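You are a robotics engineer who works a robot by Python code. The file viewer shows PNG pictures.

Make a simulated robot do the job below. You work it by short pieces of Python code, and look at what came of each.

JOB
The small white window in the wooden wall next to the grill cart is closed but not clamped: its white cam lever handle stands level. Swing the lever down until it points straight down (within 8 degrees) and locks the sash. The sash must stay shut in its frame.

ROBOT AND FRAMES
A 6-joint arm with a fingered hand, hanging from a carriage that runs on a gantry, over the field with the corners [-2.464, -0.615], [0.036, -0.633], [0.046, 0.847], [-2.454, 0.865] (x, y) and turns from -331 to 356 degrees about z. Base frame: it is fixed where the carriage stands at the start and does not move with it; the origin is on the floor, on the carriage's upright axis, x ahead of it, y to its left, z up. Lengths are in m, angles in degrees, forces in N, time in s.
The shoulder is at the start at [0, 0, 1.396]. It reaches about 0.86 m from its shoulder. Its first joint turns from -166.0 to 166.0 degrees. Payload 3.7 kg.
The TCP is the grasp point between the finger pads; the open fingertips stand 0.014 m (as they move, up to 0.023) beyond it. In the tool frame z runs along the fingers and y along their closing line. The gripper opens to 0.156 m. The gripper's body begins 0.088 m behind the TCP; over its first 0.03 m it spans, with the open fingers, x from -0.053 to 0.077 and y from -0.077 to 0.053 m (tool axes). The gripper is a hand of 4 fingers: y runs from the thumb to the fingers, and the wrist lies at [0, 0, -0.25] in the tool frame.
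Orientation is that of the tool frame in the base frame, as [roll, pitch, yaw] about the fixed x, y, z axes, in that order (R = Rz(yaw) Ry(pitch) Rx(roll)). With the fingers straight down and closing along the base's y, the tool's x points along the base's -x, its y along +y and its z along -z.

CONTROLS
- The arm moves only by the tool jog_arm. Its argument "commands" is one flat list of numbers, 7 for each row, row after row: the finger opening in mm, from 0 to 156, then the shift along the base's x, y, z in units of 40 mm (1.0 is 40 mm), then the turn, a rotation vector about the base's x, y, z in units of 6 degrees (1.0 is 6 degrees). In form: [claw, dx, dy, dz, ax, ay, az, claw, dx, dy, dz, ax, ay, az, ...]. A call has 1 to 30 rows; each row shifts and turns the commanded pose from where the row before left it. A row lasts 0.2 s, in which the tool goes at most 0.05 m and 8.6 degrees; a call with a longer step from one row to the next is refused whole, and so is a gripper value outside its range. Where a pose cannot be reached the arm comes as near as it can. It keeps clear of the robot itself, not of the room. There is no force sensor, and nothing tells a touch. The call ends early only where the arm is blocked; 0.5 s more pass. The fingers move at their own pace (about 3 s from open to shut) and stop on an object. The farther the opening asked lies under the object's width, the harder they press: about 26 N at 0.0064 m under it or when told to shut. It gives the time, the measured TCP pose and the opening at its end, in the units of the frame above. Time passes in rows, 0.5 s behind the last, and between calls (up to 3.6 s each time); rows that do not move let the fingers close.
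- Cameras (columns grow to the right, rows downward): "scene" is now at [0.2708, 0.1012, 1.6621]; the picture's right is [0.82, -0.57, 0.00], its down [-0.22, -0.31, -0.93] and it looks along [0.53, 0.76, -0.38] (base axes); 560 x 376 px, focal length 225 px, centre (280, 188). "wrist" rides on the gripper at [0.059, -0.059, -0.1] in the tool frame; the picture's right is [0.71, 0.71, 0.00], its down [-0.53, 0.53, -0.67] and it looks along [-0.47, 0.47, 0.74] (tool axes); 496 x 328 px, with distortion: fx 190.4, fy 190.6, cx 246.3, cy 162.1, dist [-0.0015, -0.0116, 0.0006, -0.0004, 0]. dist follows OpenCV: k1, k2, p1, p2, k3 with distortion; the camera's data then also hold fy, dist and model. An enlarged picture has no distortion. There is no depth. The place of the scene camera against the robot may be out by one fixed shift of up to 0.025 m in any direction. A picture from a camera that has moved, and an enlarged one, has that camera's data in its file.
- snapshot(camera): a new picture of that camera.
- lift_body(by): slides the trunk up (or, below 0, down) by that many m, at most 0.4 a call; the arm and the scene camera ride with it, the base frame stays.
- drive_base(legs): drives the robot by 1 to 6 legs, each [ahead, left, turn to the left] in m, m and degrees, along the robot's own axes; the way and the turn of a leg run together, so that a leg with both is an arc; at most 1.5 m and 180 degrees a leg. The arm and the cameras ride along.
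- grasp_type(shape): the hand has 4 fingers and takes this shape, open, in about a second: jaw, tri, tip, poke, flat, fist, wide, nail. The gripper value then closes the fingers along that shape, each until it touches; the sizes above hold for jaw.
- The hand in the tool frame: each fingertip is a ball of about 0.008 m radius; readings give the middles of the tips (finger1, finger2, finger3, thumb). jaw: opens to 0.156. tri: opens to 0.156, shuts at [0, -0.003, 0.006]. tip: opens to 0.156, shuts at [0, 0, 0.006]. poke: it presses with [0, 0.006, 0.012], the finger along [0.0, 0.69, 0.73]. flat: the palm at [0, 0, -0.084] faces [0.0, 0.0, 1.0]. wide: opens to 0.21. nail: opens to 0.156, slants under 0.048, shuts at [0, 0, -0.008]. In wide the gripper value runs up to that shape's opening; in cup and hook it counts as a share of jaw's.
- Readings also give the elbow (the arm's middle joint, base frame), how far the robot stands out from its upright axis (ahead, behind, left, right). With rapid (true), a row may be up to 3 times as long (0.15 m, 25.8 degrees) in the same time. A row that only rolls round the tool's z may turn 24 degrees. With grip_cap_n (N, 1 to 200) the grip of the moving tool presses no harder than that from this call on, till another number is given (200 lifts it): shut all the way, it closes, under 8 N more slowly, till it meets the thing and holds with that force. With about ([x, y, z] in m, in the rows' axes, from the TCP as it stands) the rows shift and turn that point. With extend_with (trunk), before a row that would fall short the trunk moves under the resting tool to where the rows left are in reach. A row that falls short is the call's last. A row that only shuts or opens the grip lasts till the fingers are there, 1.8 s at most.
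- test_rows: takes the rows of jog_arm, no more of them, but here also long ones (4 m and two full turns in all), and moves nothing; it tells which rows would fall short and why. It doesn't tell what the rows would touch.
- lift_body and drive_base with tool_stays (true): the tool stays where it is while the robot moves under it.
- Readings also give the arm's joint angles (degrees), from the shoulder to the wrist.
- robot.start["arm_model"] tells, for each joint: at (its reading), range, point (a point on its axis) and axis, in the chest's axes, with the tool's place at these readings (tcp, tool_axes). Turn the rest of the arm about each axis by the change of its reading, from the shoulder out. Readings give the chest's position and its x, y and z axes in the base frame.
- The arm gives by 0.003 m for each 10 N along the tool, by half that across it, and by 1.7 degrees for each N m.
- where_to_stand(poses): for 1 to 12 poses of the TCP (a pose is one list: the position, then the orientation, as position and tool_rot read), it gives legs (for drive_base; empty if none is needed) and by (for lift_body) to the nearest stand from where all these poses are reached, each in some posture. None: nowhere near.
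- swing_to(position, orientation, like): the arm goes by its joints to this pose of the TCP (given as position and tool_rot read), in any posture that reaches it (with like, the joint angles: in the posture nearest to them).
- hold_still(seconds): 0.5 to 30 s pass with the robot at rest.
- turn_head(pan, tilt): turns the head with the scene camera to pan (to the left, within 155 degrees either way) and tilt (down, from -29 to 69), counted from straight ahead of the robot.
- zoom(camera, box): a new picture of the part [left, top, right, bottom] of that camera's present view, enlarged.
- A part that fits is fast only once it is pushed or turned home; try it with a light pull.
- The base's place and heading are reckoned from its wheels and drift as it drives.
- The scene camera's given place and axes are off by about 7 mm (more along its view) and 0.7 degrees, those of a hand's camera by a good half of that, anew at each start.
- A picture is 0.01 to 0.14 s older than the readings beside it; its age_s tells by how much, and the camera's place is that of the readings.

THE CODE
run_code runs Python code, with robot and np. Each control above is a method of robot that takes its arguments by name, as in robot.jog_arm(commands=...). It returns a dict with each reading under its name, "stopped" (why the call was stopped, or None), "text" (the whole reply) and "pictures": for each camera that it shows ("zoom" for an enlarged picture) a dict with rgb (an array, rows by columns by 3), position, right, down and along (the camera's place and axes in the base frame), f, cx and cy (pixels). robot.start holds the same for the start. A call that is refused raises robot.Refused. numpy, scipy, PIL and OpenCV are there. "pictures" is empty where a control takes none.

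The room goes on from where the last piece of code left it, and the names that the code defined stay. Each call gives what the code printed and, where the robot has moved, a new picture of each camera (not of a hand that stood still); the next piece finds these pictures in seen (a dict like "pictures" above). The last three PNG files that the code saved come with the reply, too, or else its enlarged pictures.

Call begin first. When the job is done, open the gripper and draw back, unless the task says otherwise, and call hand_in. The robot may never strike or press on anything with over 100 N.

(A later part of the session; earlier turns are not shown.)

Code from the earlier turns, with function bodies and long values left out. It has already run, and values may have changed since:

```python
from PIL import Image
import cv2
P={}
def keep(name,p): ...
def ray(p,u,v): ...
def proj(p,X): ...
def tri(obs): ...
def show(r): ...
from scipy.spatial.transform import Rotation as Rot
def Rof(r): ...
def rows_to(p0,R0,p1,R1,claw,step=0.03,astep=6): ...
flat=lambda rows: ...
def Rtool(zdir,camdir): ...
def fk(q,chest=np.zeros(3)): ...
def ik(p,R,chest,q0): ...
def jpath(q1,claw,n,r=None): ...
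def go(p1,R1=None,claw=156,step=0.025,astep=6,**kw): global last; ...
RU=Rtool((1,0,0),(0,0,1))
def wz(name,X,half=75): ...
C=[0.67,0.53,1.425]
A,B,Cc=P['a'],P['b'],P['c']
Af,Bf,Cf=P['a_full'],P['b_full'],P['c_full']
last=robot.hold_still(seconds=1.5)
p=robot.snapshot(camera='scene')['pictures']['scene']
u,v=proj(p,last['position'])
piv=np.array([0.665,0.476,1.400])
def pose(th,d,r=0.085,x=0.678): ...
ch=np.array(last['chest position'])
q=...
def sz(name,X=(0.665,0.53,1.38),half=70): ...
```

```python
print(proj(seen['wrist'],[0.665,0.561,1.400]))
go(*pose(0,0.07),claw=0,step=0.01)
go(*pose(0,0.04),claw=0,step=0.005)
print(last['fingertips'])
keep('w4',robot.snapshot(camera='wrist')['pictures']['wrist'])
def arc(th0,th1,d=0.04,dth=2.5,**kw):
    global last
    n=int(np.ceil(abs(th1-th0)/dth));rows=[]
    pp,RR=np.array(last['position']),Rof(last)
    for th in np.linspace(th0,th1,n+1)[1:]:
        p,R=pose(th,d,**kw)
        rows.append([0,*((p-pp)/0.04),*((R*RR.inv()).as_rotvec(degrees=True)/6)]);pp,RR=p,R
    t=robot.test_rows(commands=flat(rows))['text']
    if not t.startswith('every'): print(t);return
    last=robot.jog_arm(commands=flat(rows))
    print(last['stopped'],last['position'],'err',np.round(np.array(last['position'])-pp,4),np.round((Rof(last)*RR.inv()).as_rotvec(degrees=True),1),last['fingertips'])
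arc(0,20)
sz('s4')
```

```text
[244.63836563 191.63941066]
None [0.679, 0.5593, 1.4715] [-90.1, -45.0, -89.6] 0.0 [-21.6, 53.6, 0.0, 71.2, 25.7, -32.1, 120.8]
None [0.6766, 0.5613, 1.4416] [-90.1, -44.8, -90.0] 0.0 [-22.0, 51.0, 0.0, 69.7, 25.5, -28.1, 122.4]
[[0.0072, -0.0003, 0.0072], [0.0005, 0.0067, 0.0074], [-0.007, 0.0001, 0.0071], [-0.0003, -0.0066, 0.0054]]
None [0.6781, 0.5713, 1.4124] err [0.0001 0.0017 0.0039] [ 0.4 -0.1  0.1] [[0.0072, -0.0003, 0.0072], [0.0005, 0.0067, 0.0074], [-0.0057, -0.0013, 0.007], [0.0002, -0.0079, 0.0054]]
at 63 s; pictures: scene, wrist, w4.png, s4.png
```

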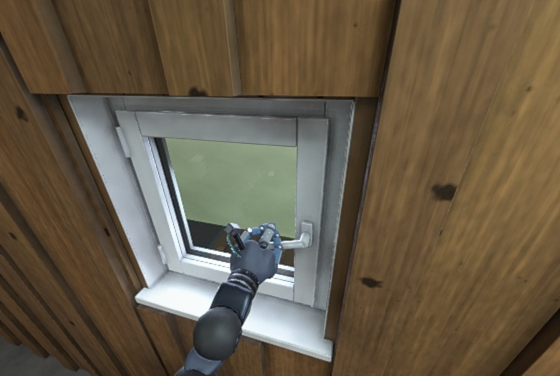

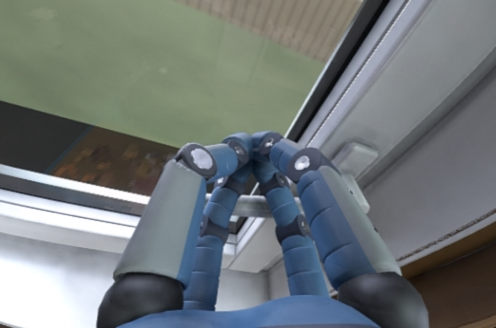

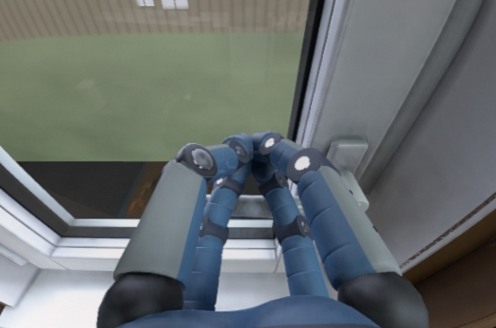

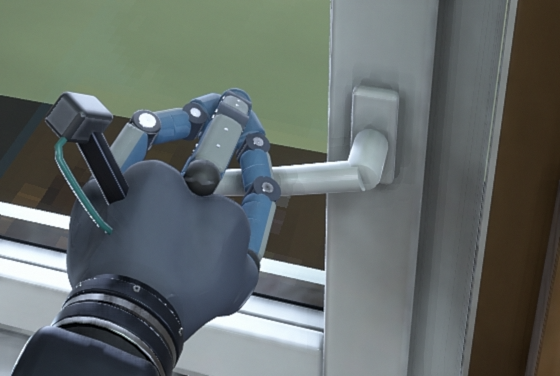

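```python
arc(20,38)
arc(38,55)
sz('s5')
```

```text
None [0.6789, 0.5712, 1.3807] err [0.0009 0.0036 0.0015] [-0.4 -0.2  0.2] [[0.0069, -0.0007, 0.0066], [0.0006, 0.0075, 0.0077], [-0.0057, -0.0013, 0.007], [0.0002, -0.0079, 0.0054]]
None [0.6778, 0.5584, 1.3543] err [-0.0002  0.0009  0.001 ] [-0.1 -0.3  0. ] [[0.0069, -0.0007, 0.0066], [0.0014, 0.0064, 0.0068], [-0.0057, -0.0013, 0.007], [0.0002, -0.0079, 0.0054]]
at 67 s; pictures: scene, wrist, s5.png
```

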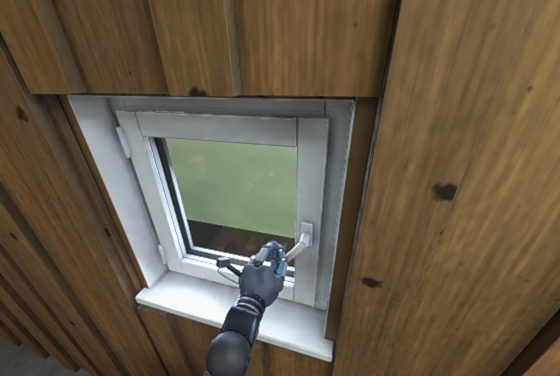

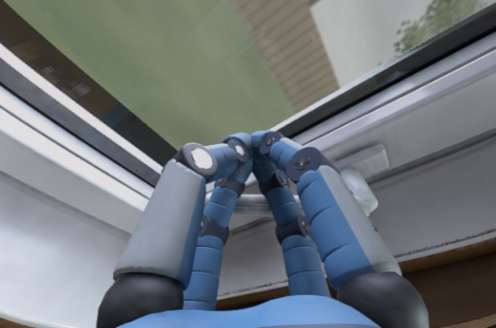

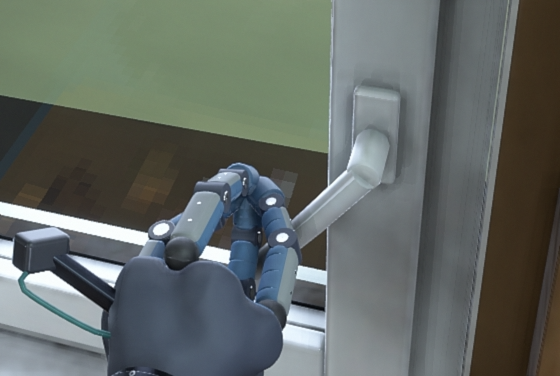

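```python
arc(55,68)
arc(68,80)
sz('s6',(0.665,0.5,1.35))
def overlay(name,ths,xl=0.665,pv=None):
    p=P[name];im=p['rgb'].copy();pv=piv if pv is None else pv
    for th in ths:
        t=np.radians(th);a=proj(p,pv);b=proj(p,pv+0.122*np.array([0,np.cos(t),-np.sin(t)]))
        cv2.line(im,tuple(np.int32(a)),tuple(np.int32(b)),(255,0,0),1)
    Image.fromarray(im).save(name+'_o.png')
overlay('s6',[70,80,90])
```

```text
None [0.6766, 0.5473, 1.3346] err [-0.0014  0.0024 -0.0016] [ 0.1  0.2 -0.1] [[0.0069, -0.0007, 0.0066], [0.0014, 0.0064, 0.0068], [-0.0057, -0.0013, 0.007], [0.0002, -0.0079, 0.0054]]
None [0.6762, 0.5311, 1.3203] err [-0.0018  0.0009 -0.0029] [-0.1 -0.2  0.1] [[0.0069, -0.0007, 0.0066], [0.0014, 0.0064, 0.0068], [-0.0061, -0.0006, 0.0073], [0.0002, -0.0079, 0.0054]]
at 70 s; pictures: scene, wrist, s6.png, s6_o.png
```

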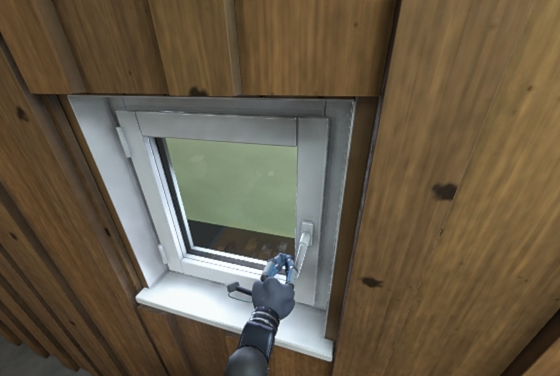

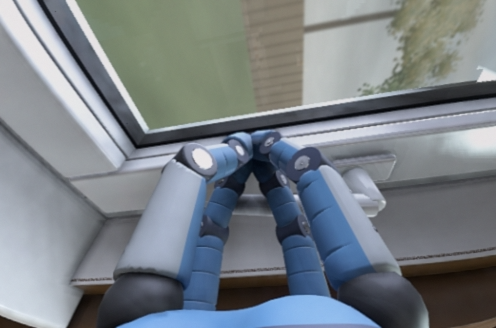

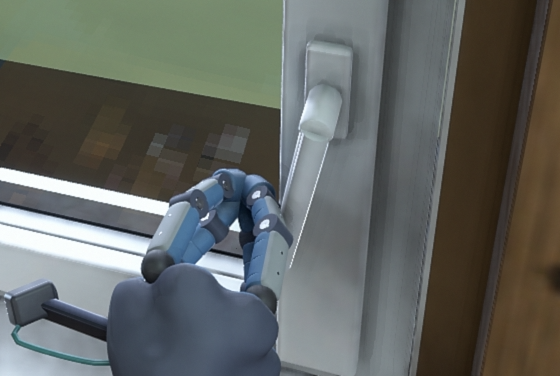

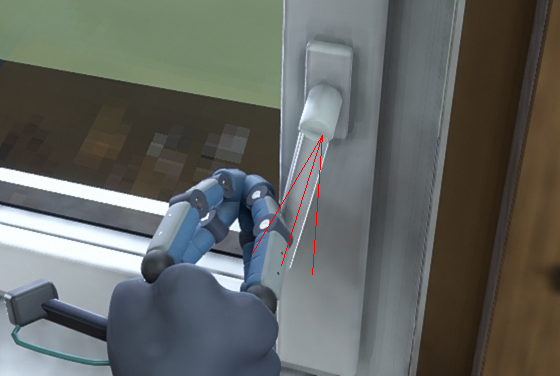

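```python
arc(80,90,dth=1.5)
sz('s7',(0.665,0.5,1.35))
overlay('s7',[80,90,100])
```

```text
None [0.6779, 0.5163, 1.3125] err [-0.0001  0.0003 -0.0025] [-0.2  0.1 -0.5] [[0.0069, -0.0007, 0.0066], [0.0014, 0.0064, 0.0068], [-0.0055, -0.0015, 0.0067], [0.0002, -0.0079, 0.0054]]
at 71 s; pictures: scene, wrist, s7.png, s7_o.png
```

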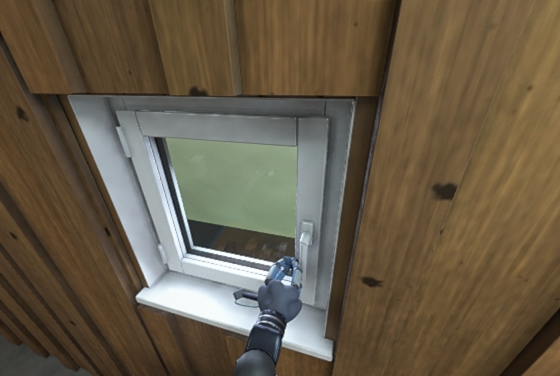

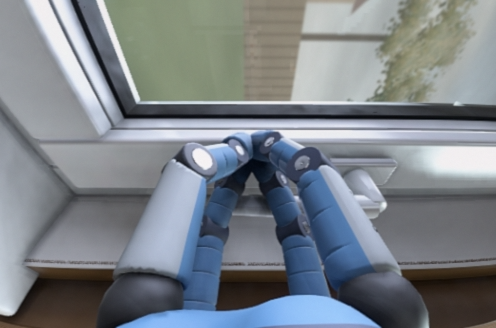

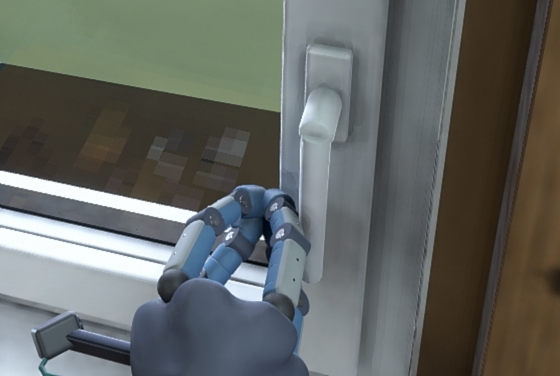

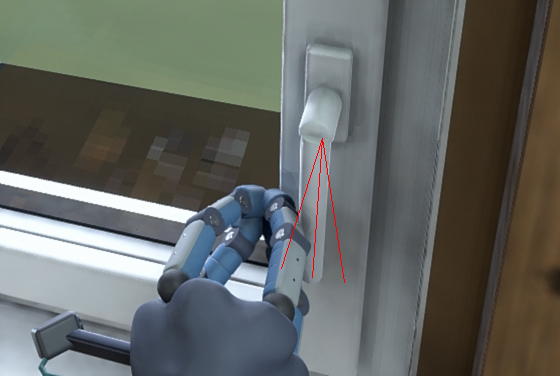

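```python
go(*pose(90,0.07),claw=0,step=0.01)
go([0.52,0.546,1.33],claw=0,step=0.02)
go([0.50,0.48,1.38],RU,claw=0)
last=robot.jog_arm(commands=[156,0,0,0,0,0,0]*3);print(last['width'])
wz('e',[0.665,0.476,1.355],110)
sz('s8',(0.665,0.5,1.35))
```

```text
None [0.6825, 0.5358, 1.3126] [90.2, -44.7, 89.7] 0.0 [-18.4, 43.5, 0.0, 56.3, 19.0, -9.4, 41.6]
None [0.5192, 0.5456, 1.3279] [90.2, -44.8, 89.9] 0.0 [-30.8, 19.0, 0.0, 105.6, 36.2, -29.2, 25.3]
None [0.4998, 0.4801, 1.3822] [-90.1, -44.6, -89.9] 0.0 [-21.6, 17.9, 0.0, 121.4, 31.3, -44.8, 112.1]
0.1549
e {'position': array([0.3988, 0.4781, 1.4659]), 'right': array([ 0.0031, -1.    , -0.0022]), 'down': array([-6.674e-01, -5.000e-04, -7.446e-01]), 'along': array([ 0.7446,  0.0038, -0.6674]), 'f': 417.9, 'cx': 243.8, 'cy': 311.2, 'age_s': 0.022}
at 80 s; pictures: scene, wrist, e.png, s8.png
```

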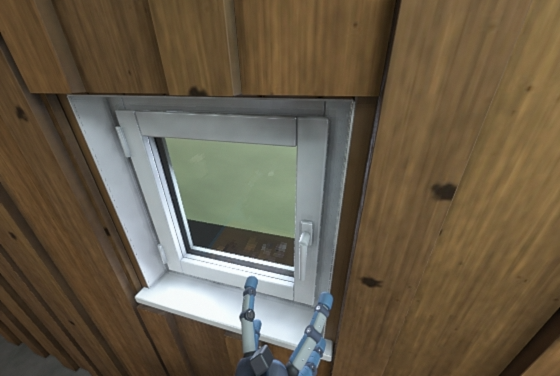

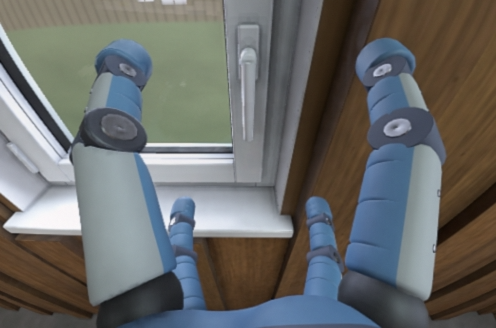

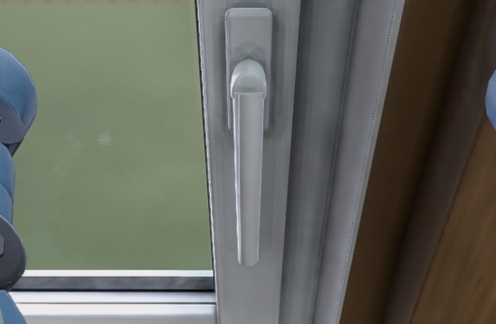

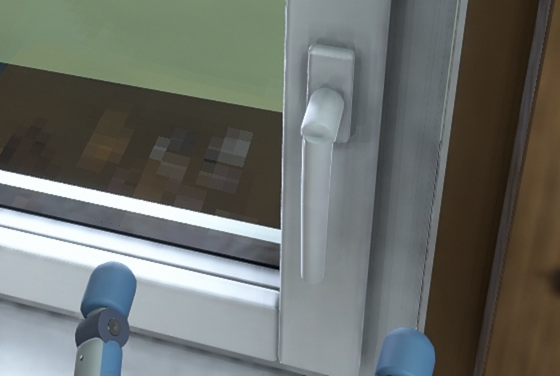

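```python
def onx(p,u,v,x):
    o,d=ray(p,u,v);return o+d*(x-o[0])/d[0]
a=onx(P['e'],248.5,93,0.664);b=onx(P['e'],248,262,0.668);print(a,b,'off vertical',np.degrees(np.arctan2(b[1]-a[1],a[2]-b[2])))
go([0.53,0.54,1.50],RU);wz('b2',C,90)
go([0.53,0.54,1.39],RU);wz('c2',C,100)
go([0.46,0.53,1.38],RU)
last=robot.hold_still(seconds=4)
sz('s9',(0.69,0.68,1.42),150)
```

```text
[0.664      0.47635668 1.39829801] [0.668      0.47607533 1.27631035] off vertical -0.13214844119850425
None [0.529, 0.5393, 1.5004] [-90.1, -44.9, -90.2] 0.1549 [-32.4, 43.0, 0.0, 114.9, 59.8, -51.1, 81.9]
b2 {'position': array([0.4298, 0.5396, 1.5825]), 'right': array([-0.0065, -1.    , -0.0017]), 'down': array([-0.669 ,  0.0056, -0.7432]), 'along': array([ 0.7432, -0.0037, -0.669 ]), 'f': 517.3, 'cx': 234.9, 'cy': 243.0, 'age_s': 0.031}
None [0.5329, 0.5414, 1.3892] [-89.9, -44.8, -90.3] 0.1549 [-30.1, 26.2, 0.0, 109.4, 40.2, -37.9, 107.7]
c2 {'position': array([0.4299, 0.5414, 1.4724]), 'right': array([-0.0045, -1.    , -0.0029]), 'down': array([-0.6673,  0.0052, -0.7448]), 'along': array([ 0.7448, -0.0014, -0.6673]), 'f': 458.1, 'cx': 226.0, 'cy': 396.6, 'age_s': 0.024}
None [0.4587, 0.5295, 1.381] [-89.8, -45.3, -89.9] 0.1549 [-36.1, 16.9, 0.0, 125.7, 49.9, -39.8, 97.2]
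at 88 s; pictures: scene, wrist, b2.png, c2.png, s9.png
```

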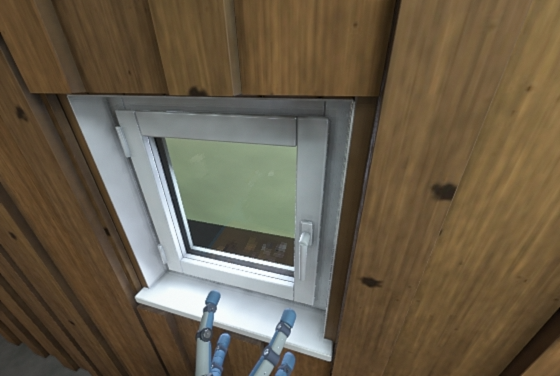

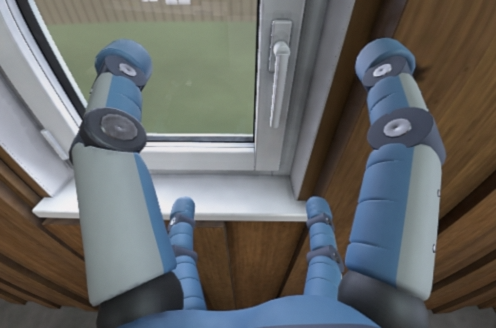

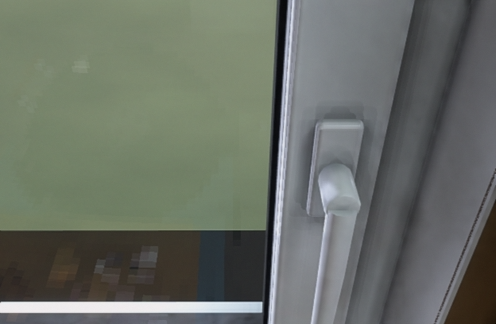

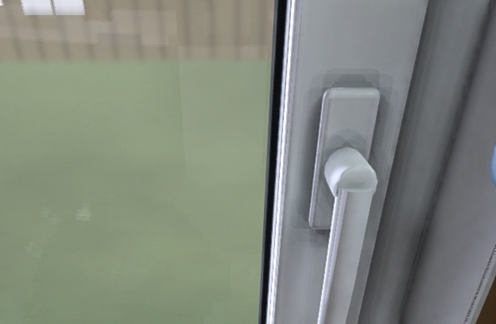

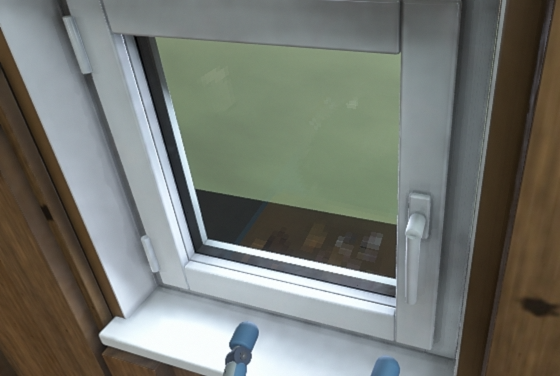

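Request:
hand_in()

```text
Handed in.
```

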